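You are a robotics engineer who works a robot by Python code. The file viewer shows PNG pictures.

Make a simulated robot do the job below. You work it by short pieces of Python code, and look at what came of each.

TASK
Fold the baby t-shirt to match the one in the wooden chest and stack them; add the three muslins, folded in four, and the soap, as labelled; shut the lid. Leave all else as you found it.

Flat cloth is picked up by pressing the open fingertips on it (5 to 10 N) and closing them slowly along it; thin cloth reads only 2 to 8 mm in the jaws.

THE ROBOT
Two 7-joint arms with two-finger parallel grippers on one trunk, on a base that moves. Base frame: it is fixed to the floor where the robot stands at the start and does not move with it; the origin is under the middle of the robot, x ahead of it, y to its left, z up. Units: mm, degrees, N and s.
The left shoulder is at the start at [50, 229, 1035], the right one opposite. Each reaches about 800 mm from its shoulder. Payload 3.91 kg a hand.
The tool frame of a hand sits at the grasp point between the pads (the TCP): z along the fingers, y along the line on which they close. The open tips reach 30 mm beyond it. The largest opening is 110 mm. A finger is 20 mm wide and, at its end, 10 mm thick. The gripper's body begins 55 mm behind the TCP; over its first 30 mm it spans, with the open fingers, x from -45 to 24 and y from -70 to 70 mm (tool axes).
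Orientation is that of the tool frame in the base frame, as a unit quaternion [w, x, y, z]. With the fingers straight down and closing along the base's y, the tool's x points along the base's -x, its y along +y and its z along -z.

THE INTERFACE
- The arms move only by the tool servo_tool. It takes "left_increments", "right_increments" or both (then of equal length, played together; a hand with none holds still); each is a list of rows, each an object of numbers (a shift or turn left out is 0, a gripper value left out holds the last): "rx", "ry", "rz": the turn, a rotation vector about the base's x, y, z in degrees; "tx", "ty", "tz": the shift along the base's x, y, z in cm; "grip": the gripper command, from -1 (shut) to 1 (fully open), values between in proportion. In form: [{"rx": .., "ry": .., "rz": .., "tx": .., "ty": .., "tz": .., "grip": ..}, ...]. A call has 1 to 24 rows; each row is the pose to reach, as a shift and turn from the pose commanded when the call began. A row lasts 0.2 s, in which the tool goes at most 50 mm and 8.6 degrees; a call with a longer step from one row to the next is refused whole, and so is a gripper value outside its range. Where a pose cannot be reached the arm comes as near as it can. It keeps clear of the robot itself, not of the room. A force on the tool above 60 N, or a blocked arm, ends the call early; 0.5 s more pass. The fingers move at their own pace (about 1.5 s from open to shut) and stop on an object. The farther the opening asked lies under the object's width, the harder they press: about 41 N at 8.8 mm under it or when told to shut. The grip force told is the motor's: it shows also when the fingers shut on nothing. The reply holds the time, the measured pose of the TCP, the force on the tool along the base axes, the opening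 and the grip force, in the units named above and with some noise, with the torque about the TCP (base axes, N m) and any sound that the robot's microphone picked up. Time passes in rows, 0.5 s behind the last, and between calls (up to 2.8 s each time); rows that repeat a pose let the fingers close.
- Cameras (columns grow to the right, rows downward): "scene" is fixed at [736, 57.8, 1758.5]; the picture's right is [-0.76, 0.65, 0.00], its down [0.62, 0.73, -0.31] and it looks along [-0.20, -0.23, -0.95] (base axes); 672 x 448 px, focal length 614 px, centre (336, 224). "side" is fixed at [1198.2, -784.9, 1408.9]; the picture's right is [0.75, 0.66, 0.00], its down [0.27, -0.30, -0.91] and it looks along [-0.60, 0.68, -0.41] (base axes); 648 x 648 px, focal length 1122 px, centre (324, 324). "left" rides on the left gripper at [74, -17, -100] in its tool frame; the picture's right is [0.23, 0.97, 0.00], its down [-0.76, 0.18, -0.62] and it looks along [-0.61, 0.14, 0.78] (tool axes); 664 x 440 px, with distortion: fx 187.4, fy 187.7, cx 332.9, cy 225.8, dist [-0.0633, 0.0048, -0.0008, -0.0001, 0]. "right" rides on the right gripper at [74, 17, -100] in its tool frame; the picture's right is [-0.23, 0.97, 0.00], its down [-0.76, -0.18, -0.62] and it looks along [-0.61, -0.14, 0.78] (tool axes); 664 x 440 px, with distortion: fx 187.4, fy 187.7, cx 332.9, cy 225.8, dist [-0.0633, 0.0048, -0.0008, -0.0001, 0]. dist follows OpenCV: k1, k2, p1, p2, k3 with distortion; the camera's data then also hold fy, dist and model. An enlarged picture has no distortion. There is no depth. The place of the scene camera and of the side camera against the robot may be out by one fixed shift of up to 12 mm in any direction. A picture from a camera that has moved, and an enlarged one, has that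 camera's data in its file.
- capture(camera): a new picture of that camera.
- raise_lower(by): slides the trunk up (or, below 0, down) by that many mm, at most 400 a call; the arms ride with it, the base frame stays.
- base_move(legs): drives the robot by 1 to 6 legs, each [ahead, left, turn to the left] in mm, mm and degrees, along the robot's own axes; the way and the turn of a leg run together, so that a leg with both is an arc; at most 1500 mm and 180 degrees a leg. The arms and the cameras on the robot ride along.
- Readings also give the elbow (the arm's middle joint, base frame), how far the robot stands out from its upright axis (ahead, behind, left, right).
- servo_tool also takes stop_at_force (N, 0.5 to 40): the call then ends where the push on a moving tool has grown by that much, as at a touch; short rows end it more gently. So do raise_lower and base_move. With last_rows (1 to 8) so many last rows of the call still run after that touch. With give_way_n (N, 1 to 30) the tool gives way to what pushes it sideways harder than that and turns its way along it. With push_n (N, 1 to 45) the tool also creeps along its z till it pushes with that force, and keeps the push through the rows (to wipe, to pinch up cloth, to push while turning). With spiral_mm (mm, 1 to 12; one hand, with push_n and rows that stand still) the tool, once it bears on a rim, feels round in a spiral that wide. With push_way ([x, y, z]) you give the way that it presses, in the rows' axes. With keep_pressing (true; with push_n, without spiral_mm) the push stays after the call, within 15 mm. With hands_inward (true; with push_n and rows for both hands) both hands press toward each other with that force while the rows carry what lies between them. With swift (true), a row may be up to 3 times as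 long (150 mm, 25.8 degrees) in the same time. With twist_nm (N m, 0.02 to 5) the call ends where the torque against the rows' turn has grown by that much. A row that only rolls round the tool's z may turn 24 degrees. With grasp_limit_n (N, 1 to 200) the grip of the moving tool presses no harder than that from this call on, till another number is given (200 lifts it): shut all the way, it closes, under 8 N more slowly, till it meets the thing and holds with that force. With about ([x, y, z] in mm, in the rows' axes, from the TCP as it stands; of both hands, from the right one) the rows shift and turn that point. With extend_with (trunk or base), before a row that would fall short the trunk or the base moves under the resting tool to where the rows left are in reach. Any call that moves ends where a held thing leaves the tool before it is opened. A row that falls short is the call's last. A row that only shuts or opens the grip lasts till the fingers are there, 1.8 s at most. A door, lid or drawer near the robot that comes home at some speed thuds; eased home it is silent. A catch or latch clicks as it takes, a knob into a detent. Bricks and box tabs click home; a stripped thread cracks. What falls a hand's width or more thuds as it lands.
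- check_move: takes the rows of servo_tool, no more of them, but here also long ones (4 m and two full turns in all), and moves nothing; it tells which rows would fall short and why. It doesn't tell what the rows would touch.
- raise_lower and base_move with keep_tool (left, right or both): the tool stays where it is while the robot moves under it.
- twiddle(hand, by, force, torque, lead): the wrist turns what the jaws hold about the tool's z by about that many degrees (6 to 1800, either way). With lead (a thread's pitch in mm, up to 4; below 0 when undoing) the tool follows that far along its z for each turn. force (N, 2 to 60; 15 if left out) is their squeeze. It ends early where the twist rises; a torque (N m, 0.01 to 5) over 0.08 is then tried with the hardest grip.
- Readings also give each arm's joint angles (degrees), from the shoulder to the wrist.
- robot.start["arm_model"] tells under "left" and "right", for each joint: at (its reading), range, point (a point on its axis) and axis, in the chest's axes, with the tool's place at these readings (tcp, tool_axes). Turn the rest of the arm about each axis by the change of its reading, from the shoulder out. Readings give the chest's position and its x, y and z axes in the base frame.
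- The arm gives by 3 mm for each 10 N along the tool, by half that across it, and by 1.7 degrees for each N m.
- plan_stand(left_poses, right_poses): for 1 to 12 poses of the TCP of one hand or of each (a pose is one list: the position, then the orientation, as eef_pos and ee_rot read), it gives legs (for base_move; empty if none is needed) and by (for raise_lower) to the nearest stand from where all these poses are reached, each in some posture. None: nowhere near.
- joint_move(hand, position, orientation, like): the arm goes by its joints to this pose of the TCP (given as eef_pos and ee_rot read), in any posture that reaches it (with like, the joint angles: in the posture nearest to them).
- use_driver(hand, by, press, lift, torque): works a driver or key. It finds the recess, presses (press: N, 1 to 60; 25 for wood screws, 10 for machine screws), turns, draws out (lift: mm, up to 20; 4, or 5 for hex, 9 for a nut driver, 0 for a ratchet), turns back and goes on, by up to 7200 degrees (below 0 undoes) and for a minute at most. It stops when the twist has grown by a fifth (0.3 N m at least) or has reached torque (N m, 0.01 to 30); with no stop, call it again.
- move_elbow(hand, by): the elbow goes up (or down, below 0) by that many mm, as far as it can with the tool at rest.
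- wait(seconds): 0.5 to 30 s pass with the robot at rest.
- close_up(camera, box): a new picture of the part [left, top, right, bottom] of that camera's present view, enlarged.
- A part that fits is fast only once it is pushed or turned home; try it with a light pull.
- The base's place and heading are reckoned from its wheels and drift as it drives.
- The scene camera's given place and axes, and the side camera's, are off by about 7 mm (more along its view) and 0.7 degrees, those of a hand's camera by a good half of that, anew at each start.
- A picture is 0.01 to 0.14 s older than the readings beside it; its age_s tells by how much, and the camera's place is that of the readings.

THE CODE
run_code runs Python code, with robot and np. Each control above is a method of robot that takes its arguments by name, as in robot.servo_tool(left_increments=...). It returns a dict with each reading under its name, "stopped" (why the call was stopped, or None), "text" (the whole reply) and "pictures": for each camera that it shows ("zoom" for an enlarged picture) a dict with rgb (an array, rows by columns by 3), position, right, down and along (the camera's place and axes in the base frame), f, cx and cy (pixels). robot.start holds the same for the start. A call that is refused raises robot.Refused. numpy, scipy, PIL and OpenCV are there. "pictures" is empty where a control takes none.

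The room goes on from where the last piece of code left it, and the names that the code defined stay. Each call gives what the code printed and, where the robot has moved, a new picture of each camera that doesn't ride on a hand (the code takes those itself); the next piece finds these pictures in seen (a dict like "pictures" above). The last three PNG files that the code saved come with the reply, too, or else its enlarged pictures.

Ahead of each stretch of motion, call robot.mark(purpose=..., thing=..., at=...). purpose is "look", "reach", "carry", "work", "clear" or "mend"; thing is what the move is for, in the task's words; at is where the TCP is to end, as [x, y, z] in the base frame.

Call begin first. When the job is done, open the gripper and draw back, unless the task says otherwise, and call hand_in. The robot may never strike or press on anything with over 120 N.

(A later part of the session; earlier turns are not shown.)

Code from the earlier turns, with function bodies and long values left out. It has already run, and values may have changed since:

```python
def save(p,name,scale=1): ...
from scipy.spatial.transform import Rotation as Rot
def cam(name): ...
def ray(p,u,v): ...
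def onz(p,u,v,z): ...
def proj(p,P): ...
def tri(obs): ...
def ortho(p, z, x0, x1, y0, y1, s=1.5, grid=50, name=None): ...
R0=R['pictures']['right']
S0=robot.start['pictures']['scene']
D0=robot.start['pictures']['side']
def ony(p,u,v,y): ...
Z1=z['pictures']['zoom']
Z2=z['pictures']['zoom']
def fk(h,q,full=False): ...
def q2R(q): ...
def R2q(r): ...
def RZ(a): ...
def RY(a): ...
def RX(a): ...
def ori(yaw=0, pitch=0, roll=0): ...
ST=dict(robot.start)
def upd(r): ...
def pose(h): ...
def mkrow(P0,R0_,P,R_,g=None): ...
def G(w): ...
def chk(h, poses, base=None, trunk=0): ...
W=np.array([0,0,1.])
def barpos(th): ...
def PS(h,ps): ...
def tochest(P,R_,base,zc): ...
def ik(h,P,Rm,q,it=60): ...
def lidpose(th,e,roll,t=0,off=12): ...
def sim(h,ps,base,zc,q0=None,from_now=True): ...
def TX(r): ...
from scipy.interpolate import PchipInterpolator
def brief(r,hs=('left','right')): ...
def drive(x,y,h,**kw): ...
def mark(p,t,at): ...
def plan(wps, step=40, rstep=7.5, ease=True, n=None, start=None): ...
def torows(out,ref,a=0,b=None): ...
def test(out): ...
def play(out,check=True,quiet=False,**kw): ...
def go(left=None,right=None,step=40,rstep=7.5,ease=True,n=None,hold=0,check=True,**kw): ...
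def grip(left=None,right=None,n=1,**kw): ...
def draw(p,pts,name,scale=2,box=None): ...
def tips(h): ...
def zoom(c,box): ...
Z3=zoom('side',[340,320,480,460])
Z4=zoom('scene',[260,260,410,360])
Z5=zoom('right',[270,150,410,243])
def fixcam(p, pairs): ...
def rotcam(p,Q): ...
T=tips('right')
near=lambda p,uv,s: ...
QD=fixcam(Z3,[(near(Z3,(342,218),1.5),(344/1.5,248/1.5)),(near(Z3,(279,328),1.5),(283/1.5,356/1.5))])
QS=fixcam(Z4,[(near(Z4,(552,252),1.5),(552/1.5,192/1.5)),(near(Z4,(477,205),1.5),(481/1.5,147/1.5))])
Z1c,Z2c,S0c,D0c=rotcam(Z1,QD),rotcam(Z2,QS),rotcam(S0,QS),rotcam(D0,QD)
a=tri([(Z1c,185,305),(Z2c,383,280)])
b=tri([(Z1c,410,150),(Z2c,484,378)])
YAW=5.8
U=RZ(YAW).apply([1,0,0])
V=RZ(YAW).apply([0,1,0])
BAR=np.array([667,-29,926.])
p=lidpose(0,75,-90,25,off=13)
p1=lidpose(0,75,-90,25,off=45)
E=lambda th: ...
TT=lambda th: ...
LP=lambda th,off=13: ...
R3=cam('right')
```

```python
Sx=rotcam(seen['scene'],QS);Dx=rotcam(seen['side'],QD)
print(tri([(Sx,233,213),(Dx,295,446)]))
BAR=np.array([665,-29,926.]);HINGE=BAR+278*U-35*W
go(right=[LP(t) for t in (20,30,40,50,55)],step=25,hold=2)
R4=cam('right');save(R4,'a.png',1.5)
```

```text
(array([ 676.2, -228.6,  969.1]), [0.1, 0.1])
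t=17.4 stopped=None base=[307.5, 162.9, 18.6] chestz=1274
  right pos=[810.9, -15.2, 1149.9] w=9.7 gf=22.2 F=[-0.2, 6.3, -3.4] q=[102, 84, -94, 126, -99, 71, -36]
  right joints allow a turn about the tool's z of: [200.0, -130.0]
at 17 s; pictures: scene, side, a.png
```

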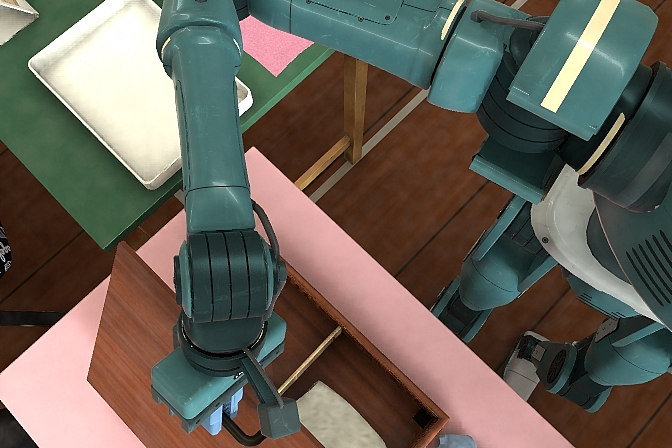

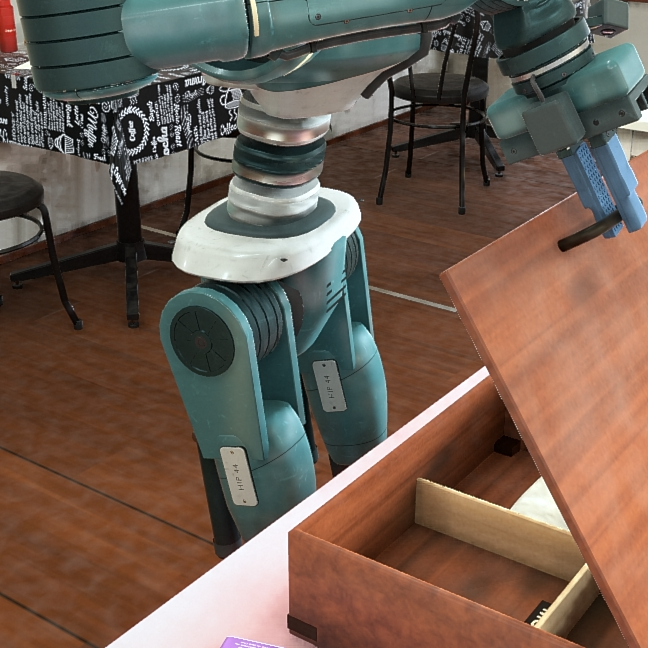

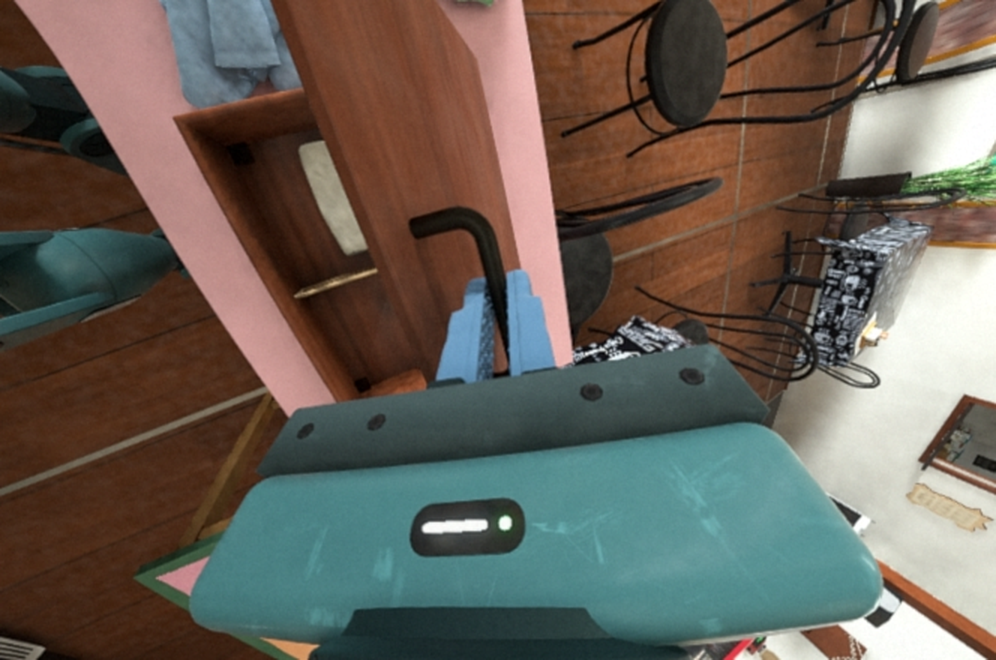

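```python
Sx=rotcam(seen['scene'],QS);Dx=rotcam(seen['side'],QD)
c=[np.array([660.5,-226.5,891.2]),np.array([676.2,-228.6,969.1]),tri([(Sx,121,241),(Dx,440,273)])[0]];print(c)
BAR=BAR+2*V;HINGE=HINGE+2*V-1*W
go(right=[LP(t) for t in (62,70,80,88)],step=25,hold=2)
print(test(plan({'right':[LP(t) for t in (92,96,100,103,106)]},step=5)))
R5=cam('right');save(R5,'a.png',1.5)
```

```text
[array([ 660.5, -226.5,  891.2]), array([ 676.2, -228.6,  969.1]), array([ 797.5, -217. , 1141.4])]
t=19.5 stopped=None base=[307.5, 162.8, 18.5] chestz=1275
  right pos=[963.6, 1.4, 1179.7] w=9.7 gf=22.8 F=[-1.7, 0.9, -13.0] q=[103, 53, -94, 78, -93, 86, -51]
  right joints allow a turn about the tool's z of: [220.0, -120.0]
right hand would fall short: row 18, 19, 20 (row 18: the arm is stretched; short by 3.0 mm and 1.0 degrees; no clear posture reaches the last pose from here; it does with the base 100.0 mm ahead and 0.0 to the left; it does with the tool turned by [23.0, -19.0, 1.0] degrees about the base axes; with extend_with the robot looks for a place from which the rows are in reach)
at 20 s; pictures: scene, side, a.png
```

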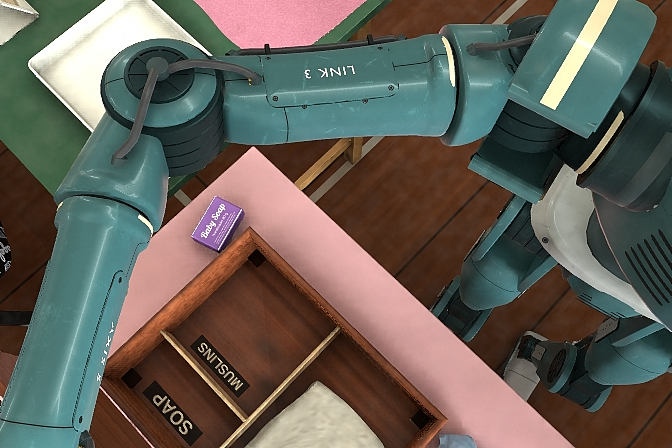

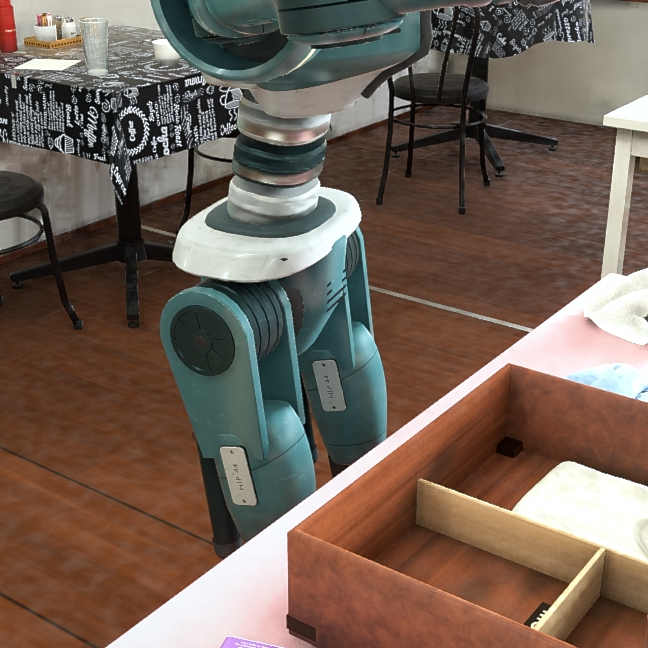

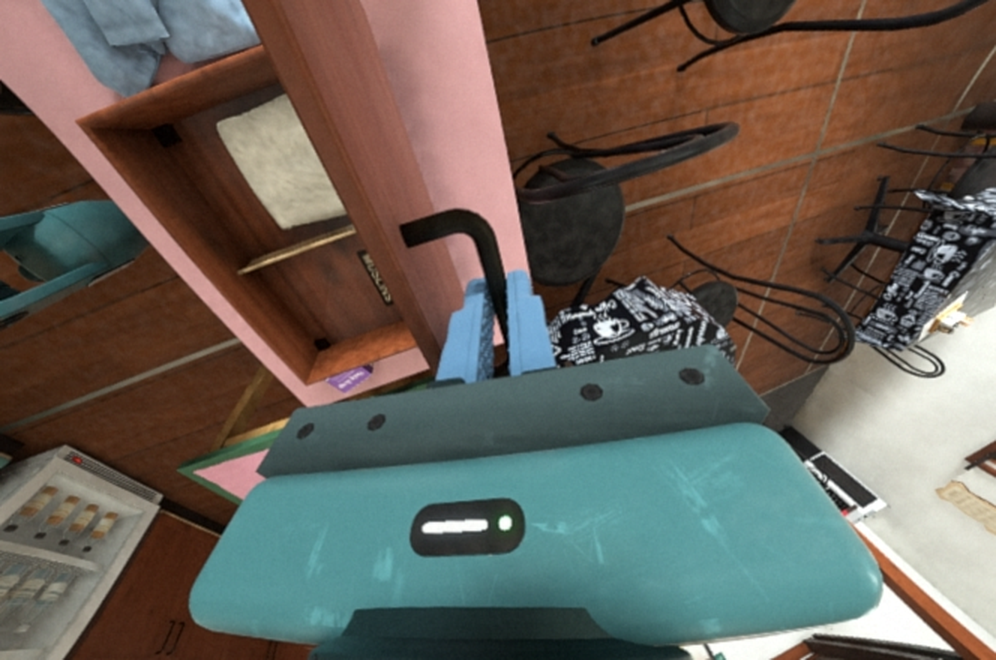

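```python
HINGE=HINGE-3*W; BAR=BAR-3*W+1.5*U
E=lambda th: float(PchipInterpolator([0,15,30,45,60,75,90,100,110],[75,70,66,64,64,68,75,81,90])(th))
go(right=[LP(90)],step=6,ease=False)
go(right=[LP(t) for t in (93,97,100,103,104.5)],step=6,ease=False,stop_at_force=7,hold=2,check=False)
R5=cam('right');save(R5,'a.png',1.5)
```

```text
t=20.3 stopped=None base=[307.5, 162.8, 18.6] chestz=1275
  right pos=[974.1, 3.7, 1178.8] w=9.7 gf=22.5 F=[-1.4, -1.3, -8.6] q=[102, 51, -94, 75, -93, 86, -53]
  right joints allow a turn about the tool's z of: [220.0, -110.0]
t=21.6 stopped=stopped in row 3 (right hand): the force on the tool changed by as much as was asked; the commanded pose now lies on the row's line, as far along as the tool got base=[307.5, 162.8, 18.6] chestz=1275
  right pos=[982.4, 4.7, 1177.9] w=9.7 gf=22.8 F=[-0.6, -1.7, -3.7] q=[102, 49, -93, 71, -92, 86, -55]
  right joints allow a turn about the tool's z of: [220.0, -110.0] | stopped in row 3 (right hand): the force on the tool changed by as much as was asked; the commanded pose now lies on the row's line, as far along as the tool got
at 22 s; pictures: scene, side, a.png
```

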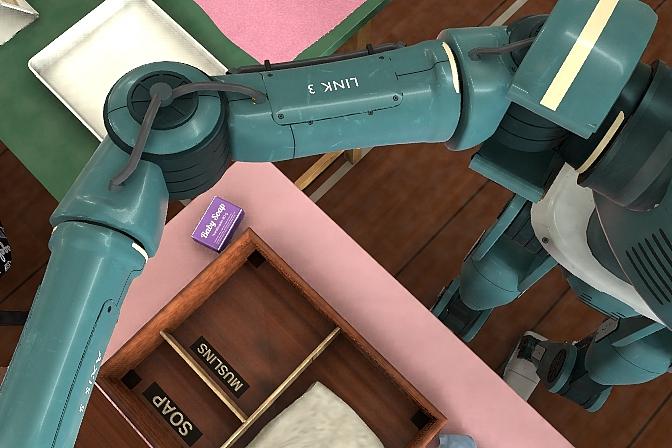

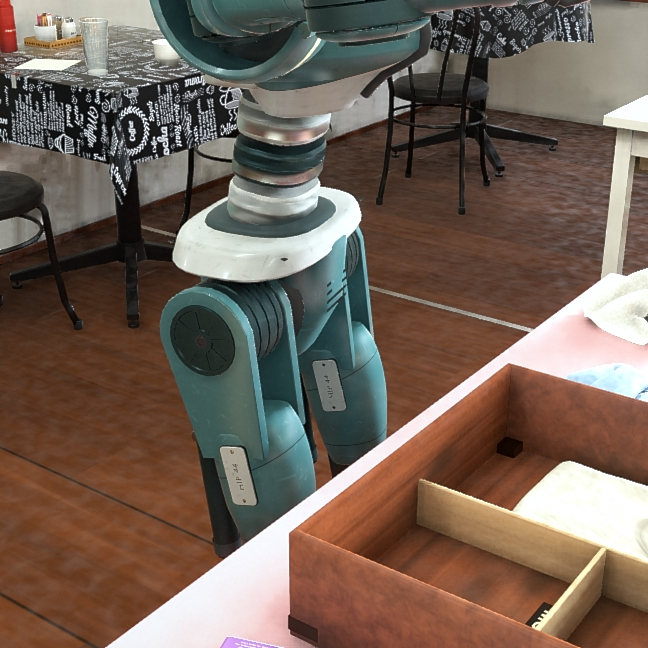

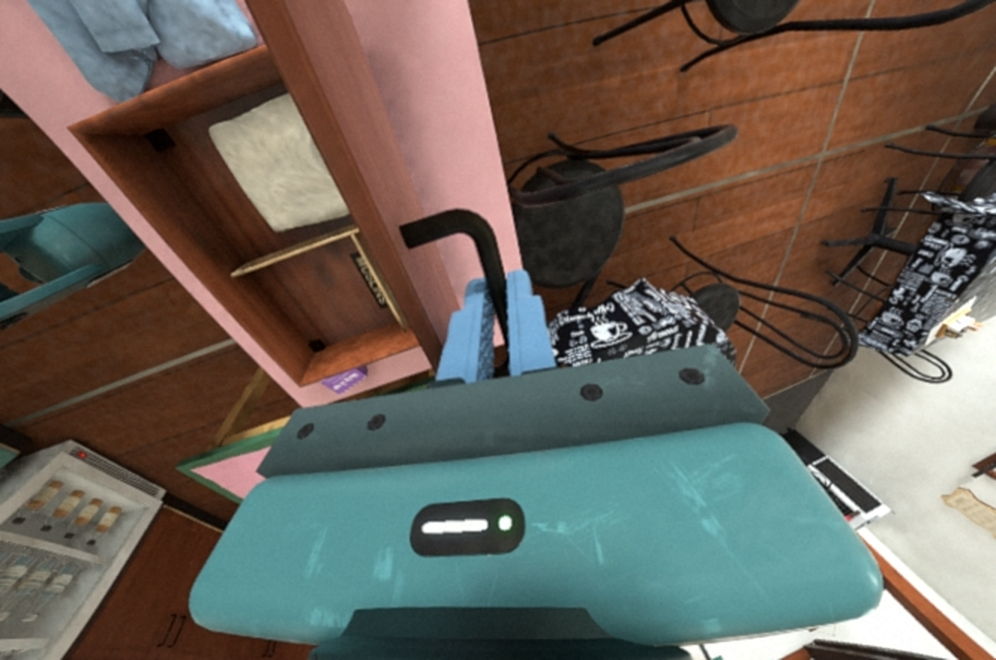

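```python
def arc_from_now(ths,dr=0):
    P,R_=pose('right');b=P+13*R_.apply([0,0,1])
    d=b-HINGE;d0=BAR-HINGE
    th0=np.degrees(np.arctan2(d@W,-d@U)-np.arctan2(d0@W,-d0@U));out=[]
    for t in ths:
        dd=Rot.from_rotvec(V*np.radians(t-th0)).apply(d);dd=dd*(1+dr/np.linalg.norm(dd))
        Rr=LP(t)[1];out.append((HINGE+dd-13*Rr.apply([0,0,1]),Rr))
    return th0,out
th0,ps=arc_from_now((94,97,100,103,104.5),-.5);print(th0)
go(right=ps,step=6,ease=False,stop_at_force=5,hold=2,check=False)
print(arc_from_now([])[0])
R5=cam('right');save(R5,'a.png',1.5)
```

```text
91.6314299533269
t=23.0 stopped=stopped in row 4 (right hand): the force on the tool changed by as much as was asked; the commanded pose now lies on the row's line, as far along as the tool got base=[307.5, 162.8, 18.6] chestz=1275
  right pos=[994.3, 5.9, 1176.1] w=9.7 gf=22.9 F=[-0.4, -2.3, -2.2] q=[101, 46, -93, 64, -91, 87, -59]
  right joints allow a turn about the tool's z of: [230.0, -110.0] | stopped in row 4 (right hand): the force on the tool changed by as much as was asked; the commanded pose now lies on the row's line, as far along as the tool got
94.0167343385816
at 23 s; pictures: scene, side, a.png
```

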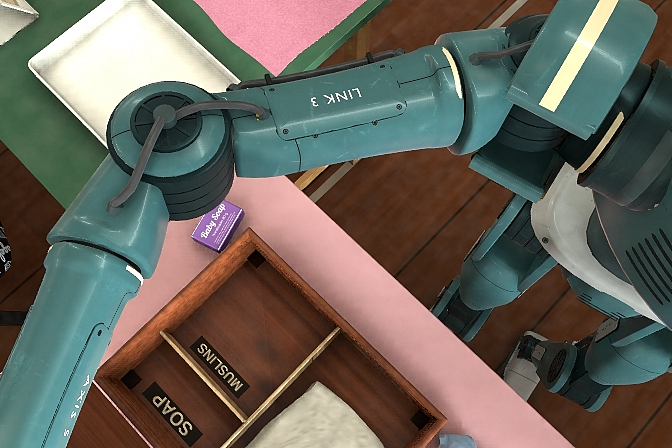

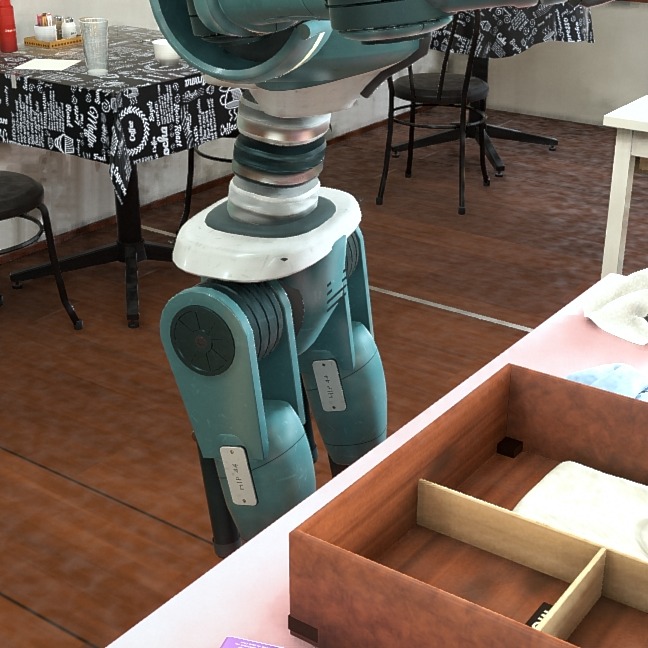

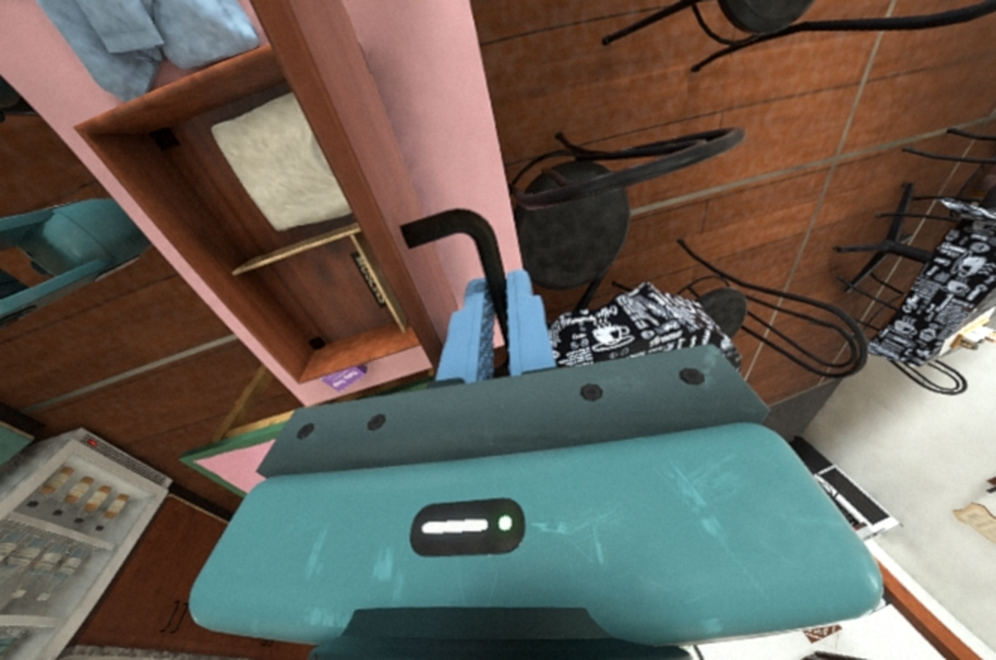

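```python
for t in (97.5,101,104.3):
    th0,ps=arc_from_now((t,),0)
    go(right=ps,step=6,ease=False,hold=2,check=False)
    F=np.array(ST['right_wrist_force']);print('ang',arc_from_now([])[0],'tangential',F@(U*np.cos(np.radians(t-82))-W*np.sin(np.radians(t-82))))
    if F@U<-2.5: break
R5=cam('right');save(R5,'a.png',1.5)
```

```text
t=24.2 stopped=None base=[307.5, 162.8, 18.6] chestz=1275
  right pos=[1010.7, 8.1, 1172.2] w=9.7 gf=22.7 F=[1.2, -1.9, 1.0] q=[100, 41, -93, 55, -91, 88, -63]
  right joints allow a turn about the tool's z of: [230.0, -100.0]
ang 97.39810820186597 tangential 0.6981746835638076
t=25.5 stopped=None base=[307.4, 162.8, 18.5] chestz=1275
  right pos=[1027.0, 9.8, 1167.7] w=9.7 gf=22.2 F=[-3.2, -2.5, 2.0] q=[99, 34, -93, 42, -89, 90, -70]
  right joints allow a turn about the tool's z of: [240.0, -100.0]
ang 100.7455706969437 tangential -3.9001830345834256
at 26 s; pictures: scene, side, a.png
```

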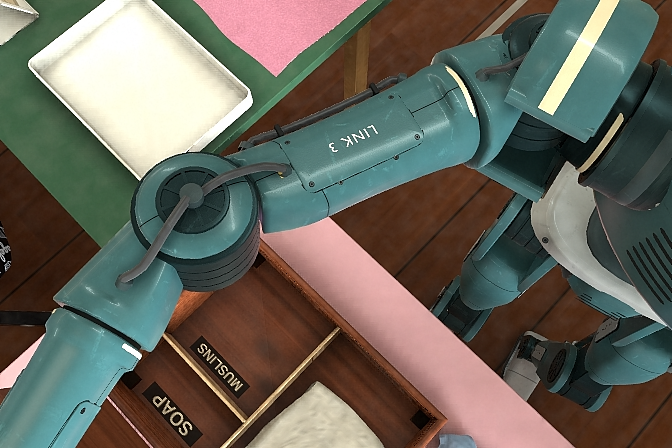

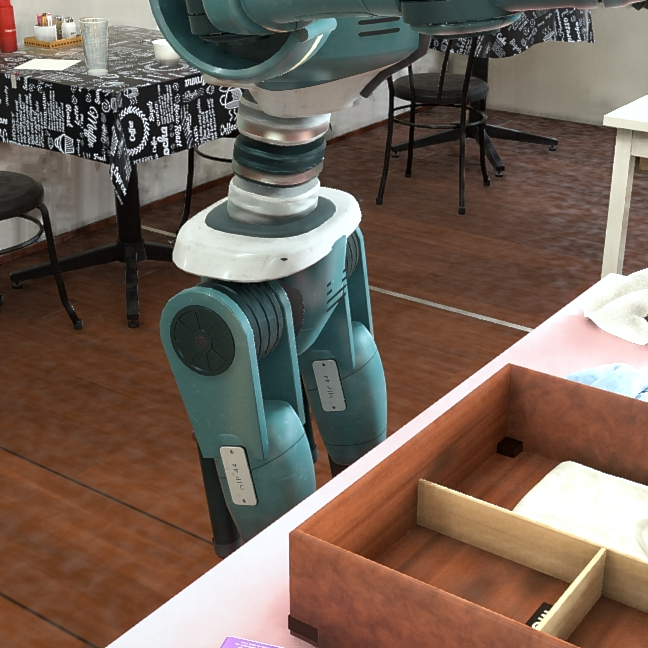

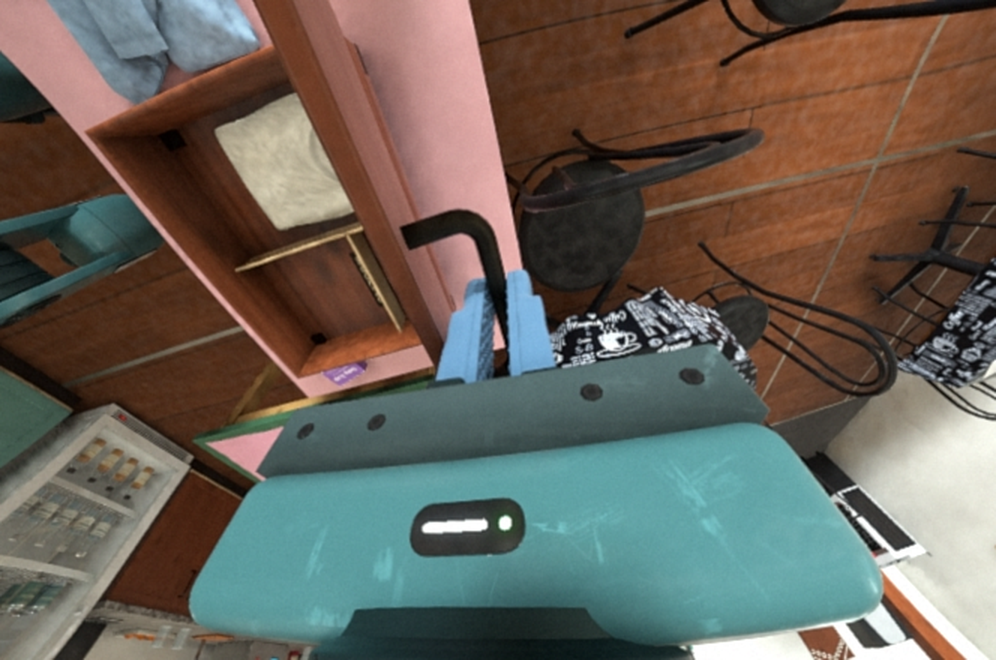

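```python
LIDOPEN=pose('right');LIDBASE=list(ST['robot x, y, heading']);LIDQ=list(ST['right_joint angles']);LIDPIC=R5
mark('clear','lid handle of the wooden chest',[740,60,1060])
P,R_=LIDOPEN;zt=R_.apply([0,0,1])
grip(right=18,grasp_limit_n=200)
o=plan({'right':[(P-35*zt,R_,18),(P-60*zt-25*U,R_,18),(P-55*zt-130*U,None,70),([800,40,1170],ori(8,0,-40),110),([775,70,1050],ori(8,-8,0),110)]},step=40)
print(test(o))
play(o)
R6=cam('right');save(R6,'a.png',2)
```

```text
t=27.6 stopped=None base=[307.5, 162.8, 18.6] chestz=1275
  right pos=[1026.3, 10.0, 1168.6] w=17.6 gf=0.1 F=[1.0, 0.2, 1.0] q=[99, 34, -93, 42, -89, 90, -70]
  right joints allow a turn about the tool's z of: [240.0, -100.0]
every row is in reach
t=31.6 stopped=None base=[307.5, 162.8, 18.6] chestz=1276
  right pos=[777.0, 70.3, 1045.5] w=110.0 gf=0.0 F=[0.1, 0.2, -0.2] q=[89, 54, -96, 106, -85, 87, -119]
  right joints allow a turn about the tool's z of: [290.0, -50.0] | heard: thud
at 32 s; pictures: scene, side, a.png
```

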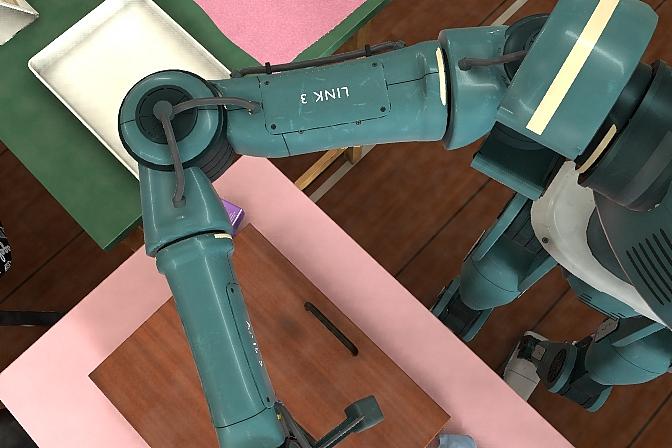

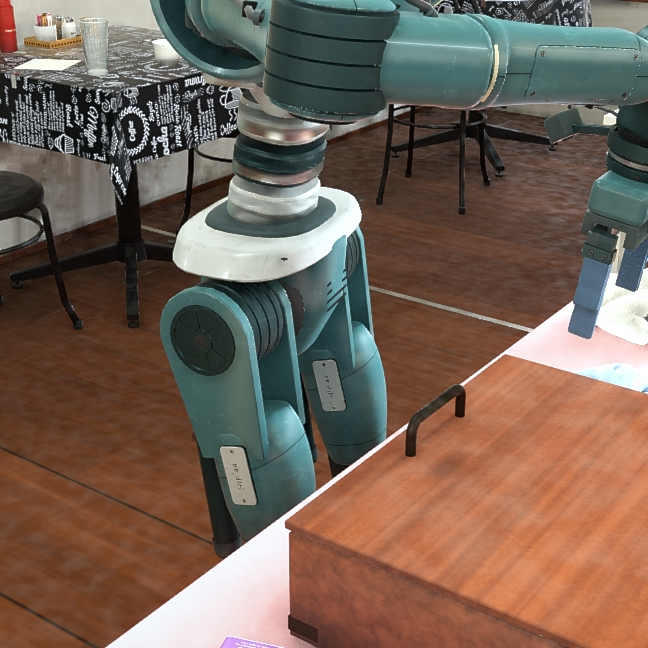

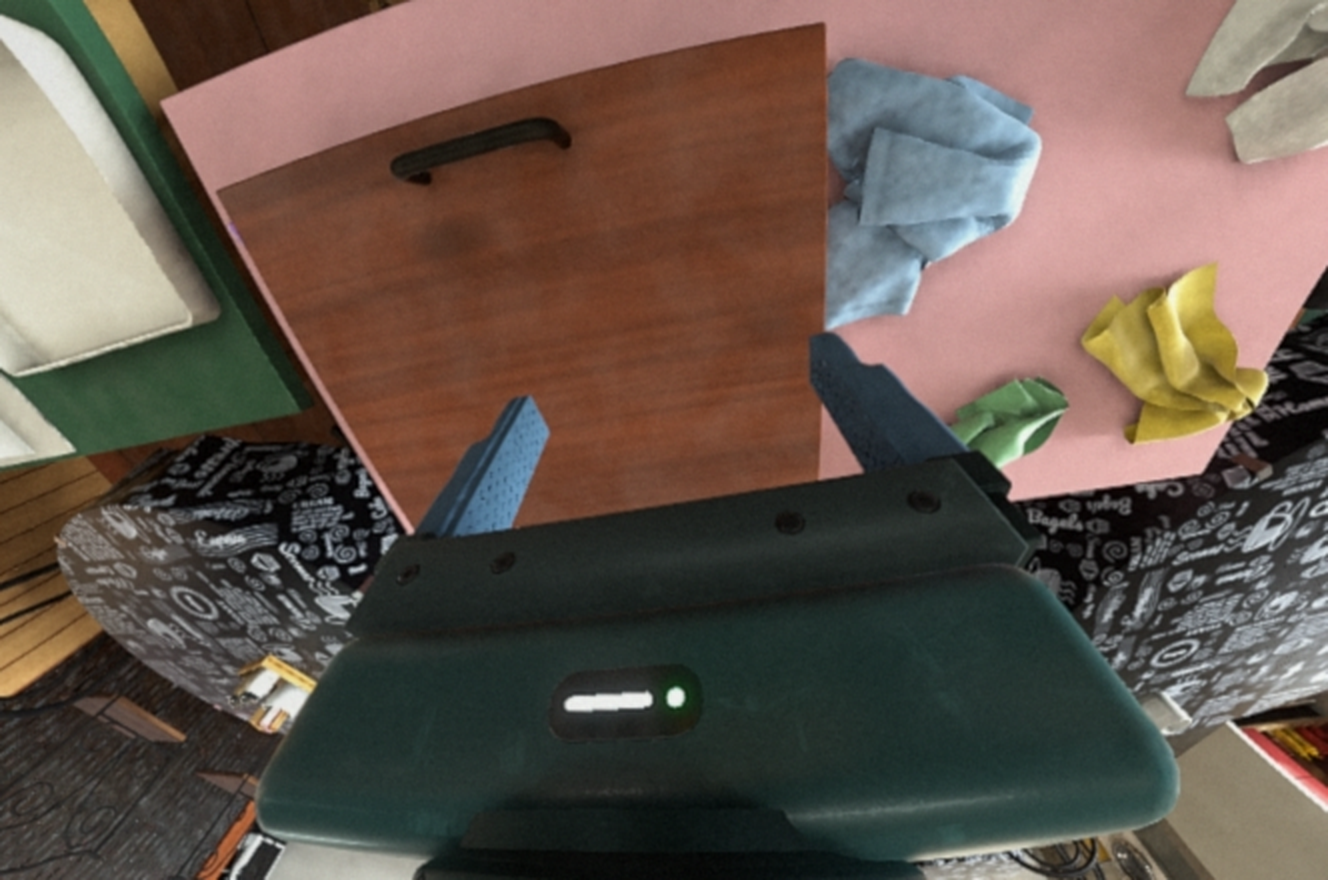

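```python
Sx=rotcam(seen['scene'],QS);Dx=rotcam(seen['side'],QD)
Z6=rotcam(zoom('side',[380,360,500,480]),QD);Z7=rotcam(zoom('scene',[180,180,400,380]),QS)
save(Z6,'a.png');save(Z7,'b.png')
BAR=np.array([667,-28,926.]);HINGE=BAR+278*U-38.5*W
def LP2(t):
    P,R_=LP(t);return P+V*np.interp(t,[0,30,60,100],[0,0,2,0]),R_
pre=lidpose(0,75,-90,25,off=70);p=lidpose(0,75,-90,25,off=13)
o=plan({'right':[(pre[0]+[15,5,10],pre[1],34),(lidpose(0,75,-90,25,off=40)[0],p[1],34),(p[0],p[1],34)]},step=30)
print(test(o))
P,R_=LP2(100);zt=R_.apply([0,0,1])
print(chk('right',[pre,p]+[LP2(t) for t in (20,40,60,80,100)]+[(P-40*zt,R_),(P-70*zt,R_),(P-95*zt,R_),(P-105*zt-30*U,R_)]))
```

```text
every row is in reach
every row is in reach
at 32 s; pictures: scene, side, a.png, b.png
```

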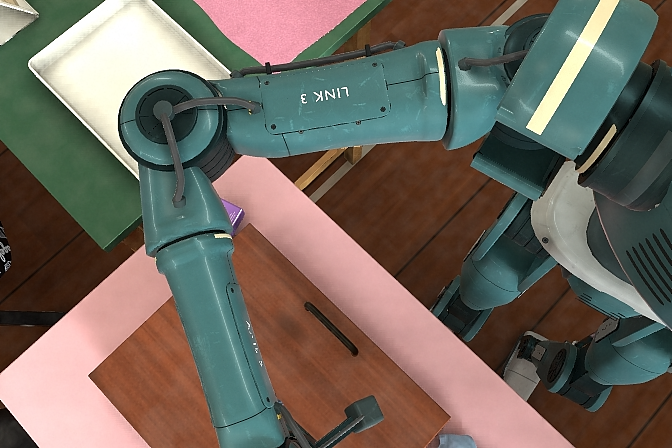

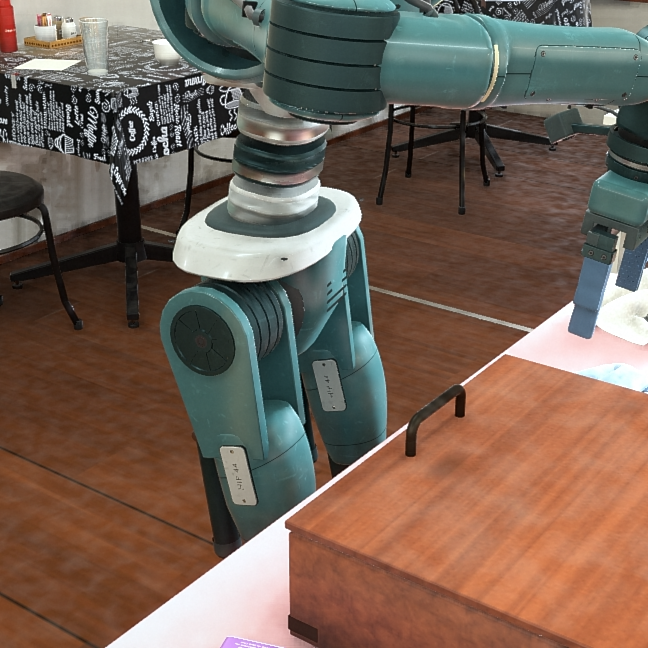

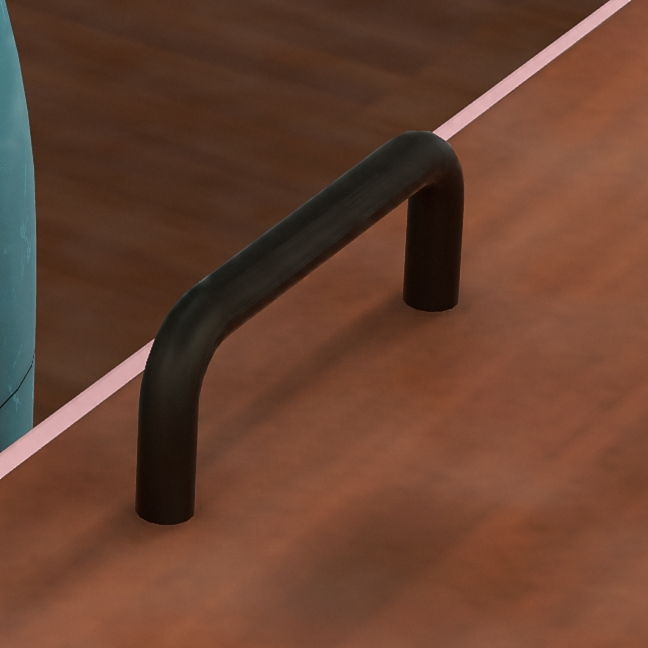

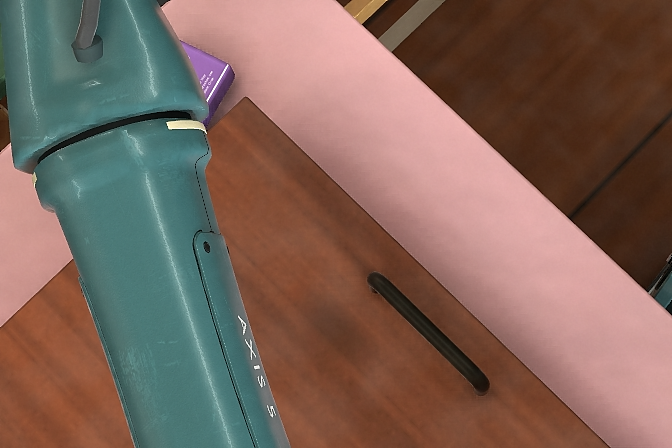

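```python
mark('mend','lid of the wooden chest',BAR)
play(o)
grip(right=0,grasp_limit_n=14)
mark('mend','lid of the wooden chest',barpos(100))
go(right=[LP2(t) for t in (5,15,30,45,60,75,85,92)],step=24,hold=1)
th0,ps=arc_from_now((96,99.8),0);print(th0)
go(right=ps,step=7,hold=2,check=False)
print(arc_from_now([])[0])
R7=cam('right');save(R7,'a.png',1.5)
```

```text
t=35.2 stopped=None base=[307.5, 162.8, 18.6] chestz=1275
  right pos=[664.2, -33.7, 937.2] w=34.4 gf=0.1 F=[0.3, 1.3, 1.1] q=[73, 96, -117, 134, -121, 30, -35]
  right joints allow a turn about the tool's z of: [210.0, -140.0]
t=37.6 stopped=None base=[307.5, 162.8, 18.6] chestz=1275
  right pos=[664.9, -33.8, 937.5] w=9.9 gf=19.2 F=[1.2, 1.2, 1.6] q=[73, 96, -117, 134, -121, 30, -35]
  right joints allow a turn about the tool's z of: [210.0, -140.0]
t=42.1 stopped=None base=[307.5, 162.8, 18.6] chestz=1272
  right pos=[988.0, 7.6, 1177.2] w=9.9 gf=19.8 F=[-1.1, 3.5, -1.5] q=[99, 47, -88, 68, -95, 89, -56]
  right joints allow a turn about the tool's z of: [230.0, -110.0]
91.9557720355755
t=44.0 stopped=None base=[307.5, 162.8, 18.6] chestz=1272
  right pos=[1025.9, 11.2, 1168.1] w=9.9 gf=19.7 F=[-1.1, 3.6, -1.8] q=[98, 36, -88, 45, -94, 90, -68]
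  right joints allow a turn about the tool's z of: [240.0, -100.0]
99.74600246992443
at 44 s; pictures: scene, side, a.png
```

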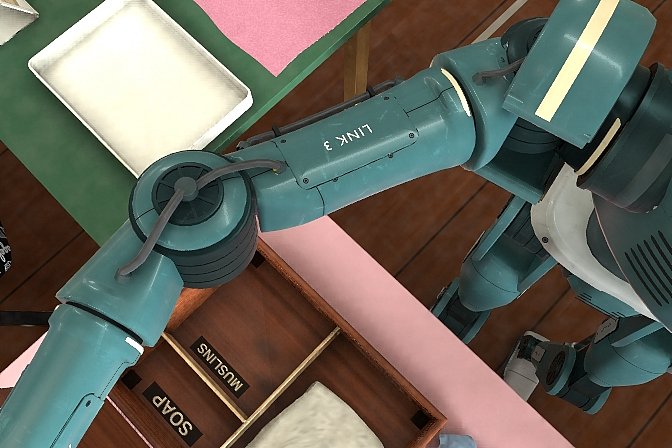

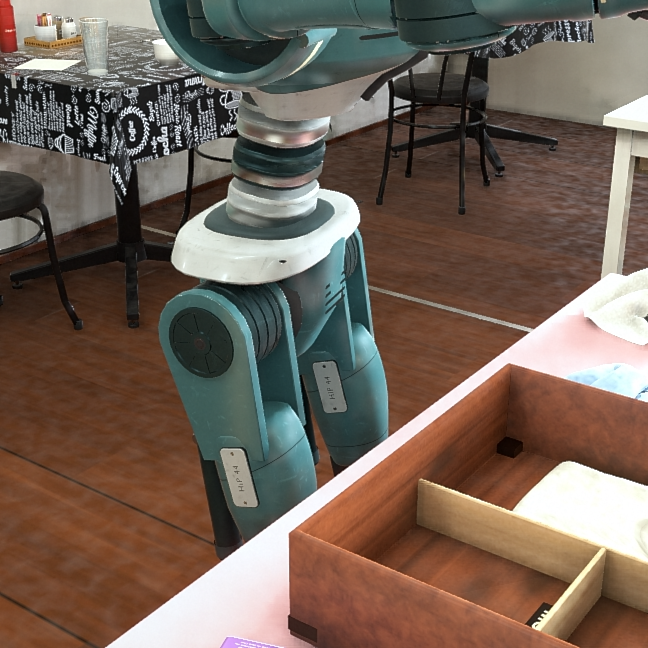

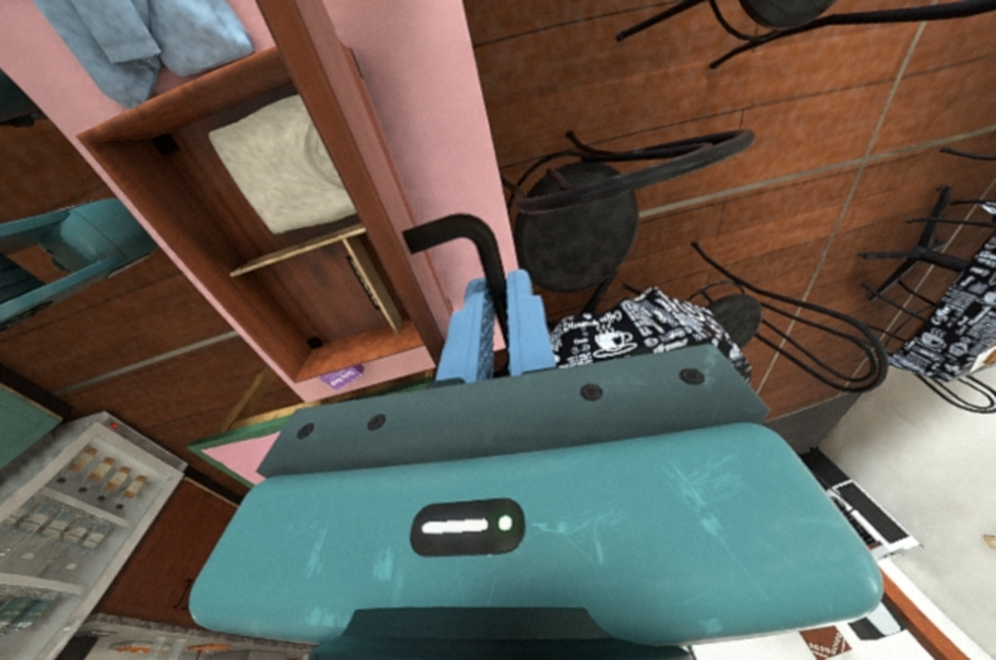

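```python
LIDOPEN=pose('right');LIDBASE=list(ST['robot x, y, heading']);LIDQ=list(ST['right_joint angles']);LIDPIC=R7
P,R_=LIDOPEN;zt=R_.apply([0,0,1])
mark('clear','lid handle of the wooden chest',P-90*zt)
grip(right=17,grasp_limit_n=200)
go(right=[(P-25*zt+1.5*U,R_),(P-90*zt+4*U,R_)],step=13)
R8=cam('right');save(R8,'a.png',2)
L8=cam('left');save(L8,'b.png',2)
```

```text
t=44.7 stopped=None base=[307.5, 162.8, 18.5] chestz=1272
  right pos=[1026.5, 8.6, 1167.6] w=16.8 gf=0.0 F=[0.4, -0.1, 0.4] q=[98, 36, -88, 45, -94, 90, -69]
  right joints allow a turn about the tool's z of: [240.0, -100.0]
t=46.7 stopped=None base=[307.5, 162.8, 18.6] chestz=1272
  right pos=[1015.8, 10.4, 1257.1] w=16.8 gf=0.0 F=[0.2, 0.0, 0.2] q=[106, 32, -87, 39, -94, 100, -72]
  right joints allow a turn about the tool's z of: [240.0, -100.0]
at 47 s; pictures: scene, side, a.png, b.png
```

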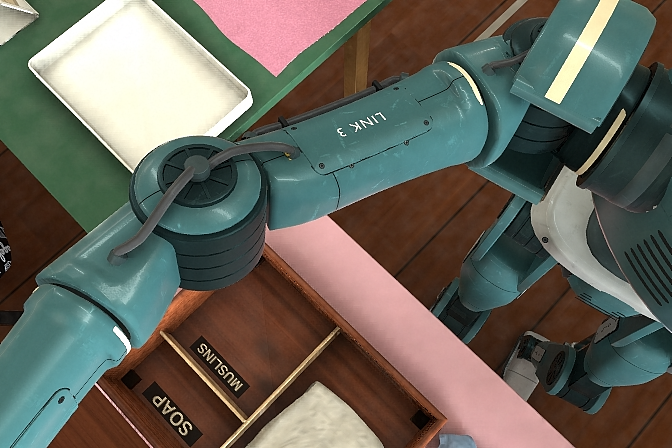

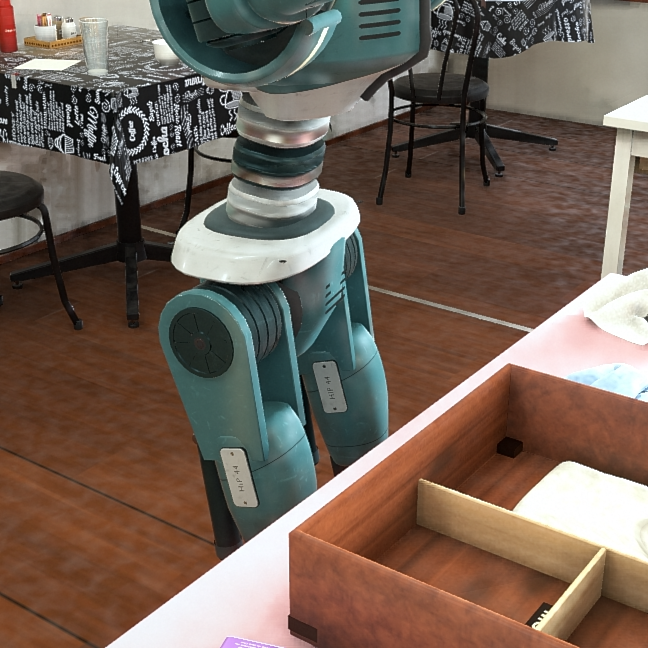

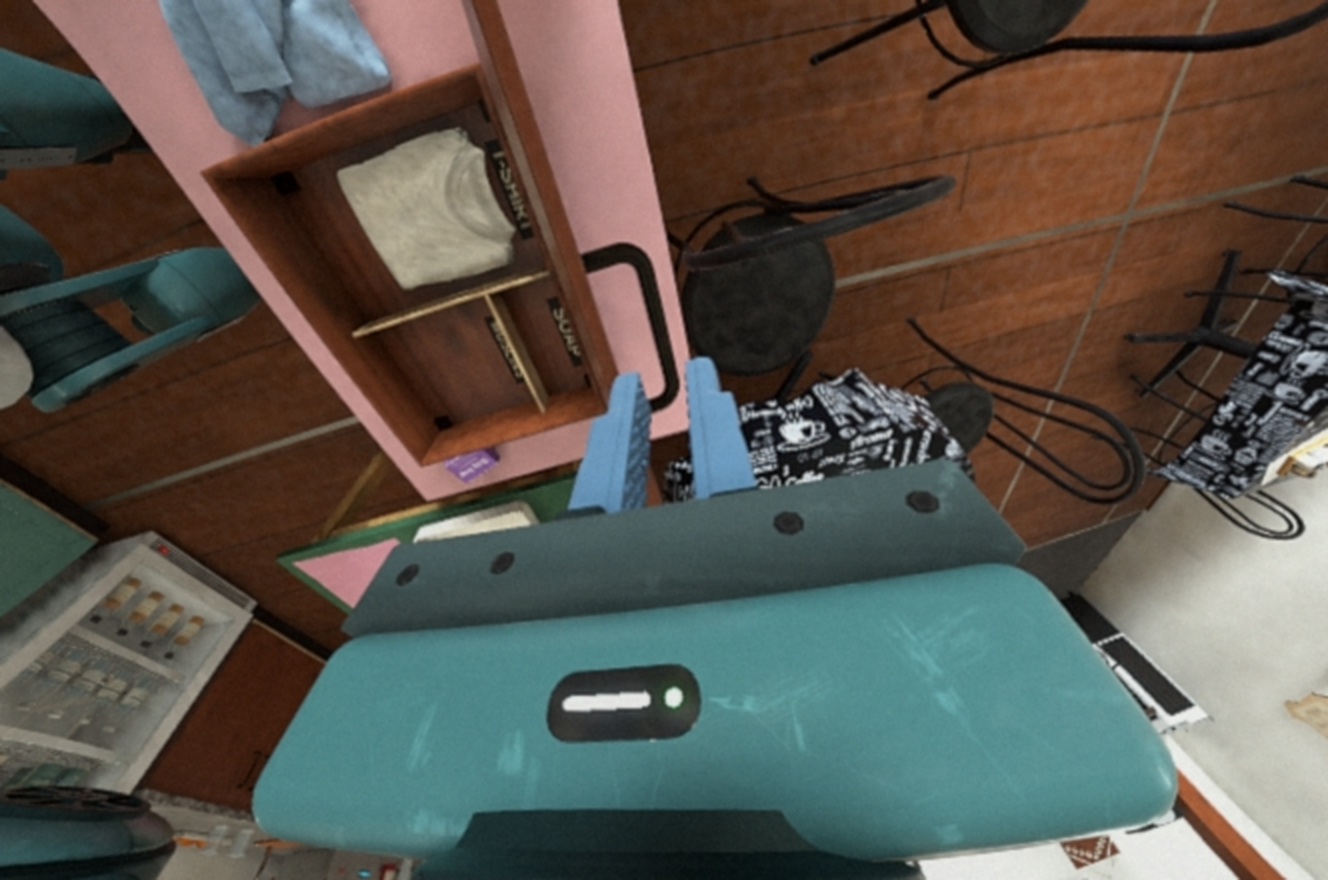

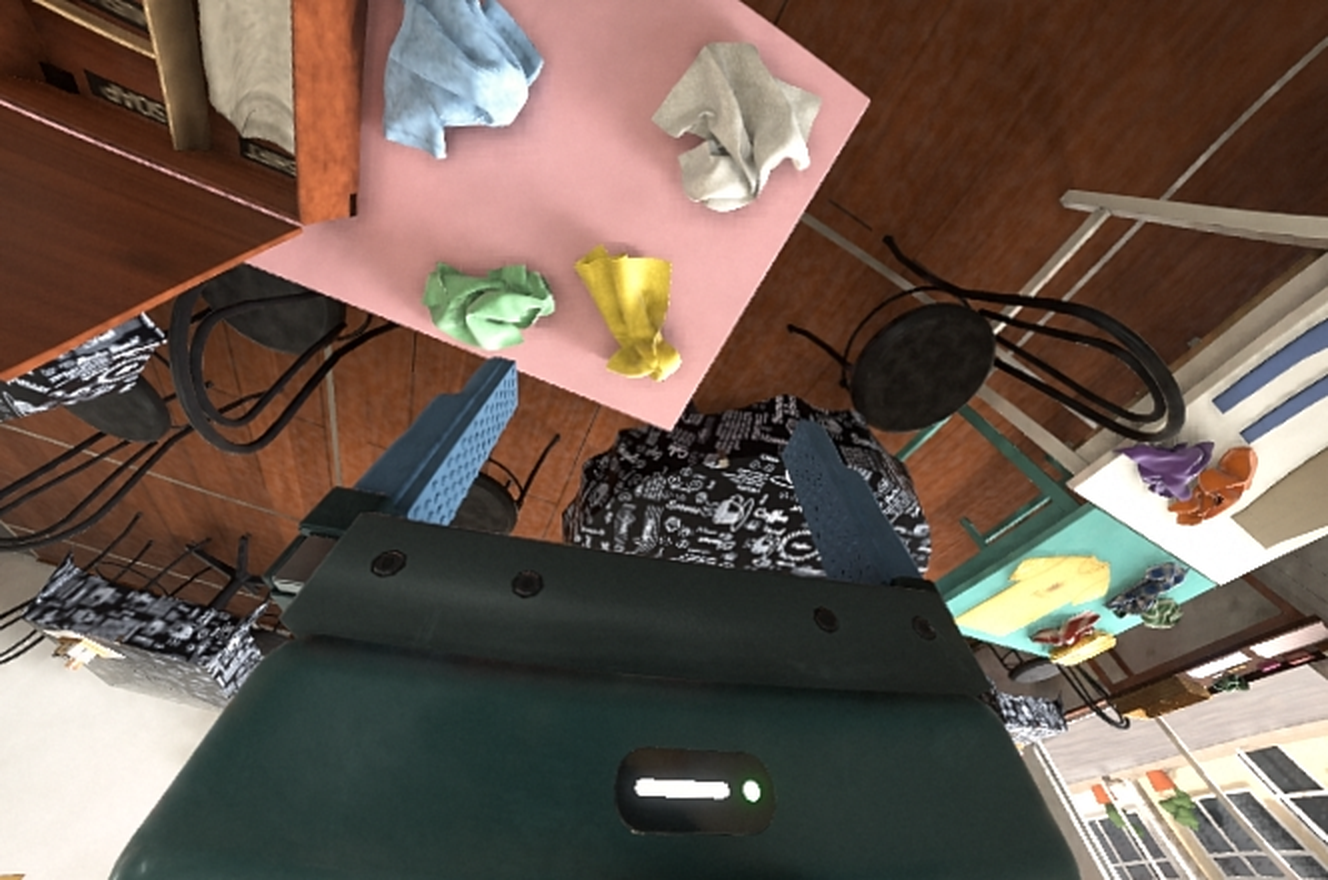

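```python
Z8=zoom('right',[150,45,290,165]);save(Z8,'a.png',1.5)
P,R_=pose('right')
mark('clear','lid of the wooden chest',[775,70,1050])
go(right=[(P-50*U+10*W,R_,30),(P-140*U+10*W,None,70),([800,45,1170],ori(8,-4,-40),110),([775,70,1050],ori(8,-8,0),110)],step=40)
R9=cam('right');save(R9,'b.png',2)
u,v=proj(R9,[820,75,810]);Z9=zoom('right',[u-85,v-70,u+85,v+70]);save(Z9,'c.png',1.5)
```

```text
t=50.8 stopped=None base=[307.5, 162.8, 18.6] chestz=1274
  right pos=[774.9, 69.7, 1049.7] w=109.4 gf=0.0 F=[0.3, 0.1, -0.2] q=[85, 54, -90, 107, -87, 90, -117]
  right joints allow a turn about the tool's z of: [290.0, -50.0]
at 51 s; pictures: scene, side, a.png, b.png, c.png
```

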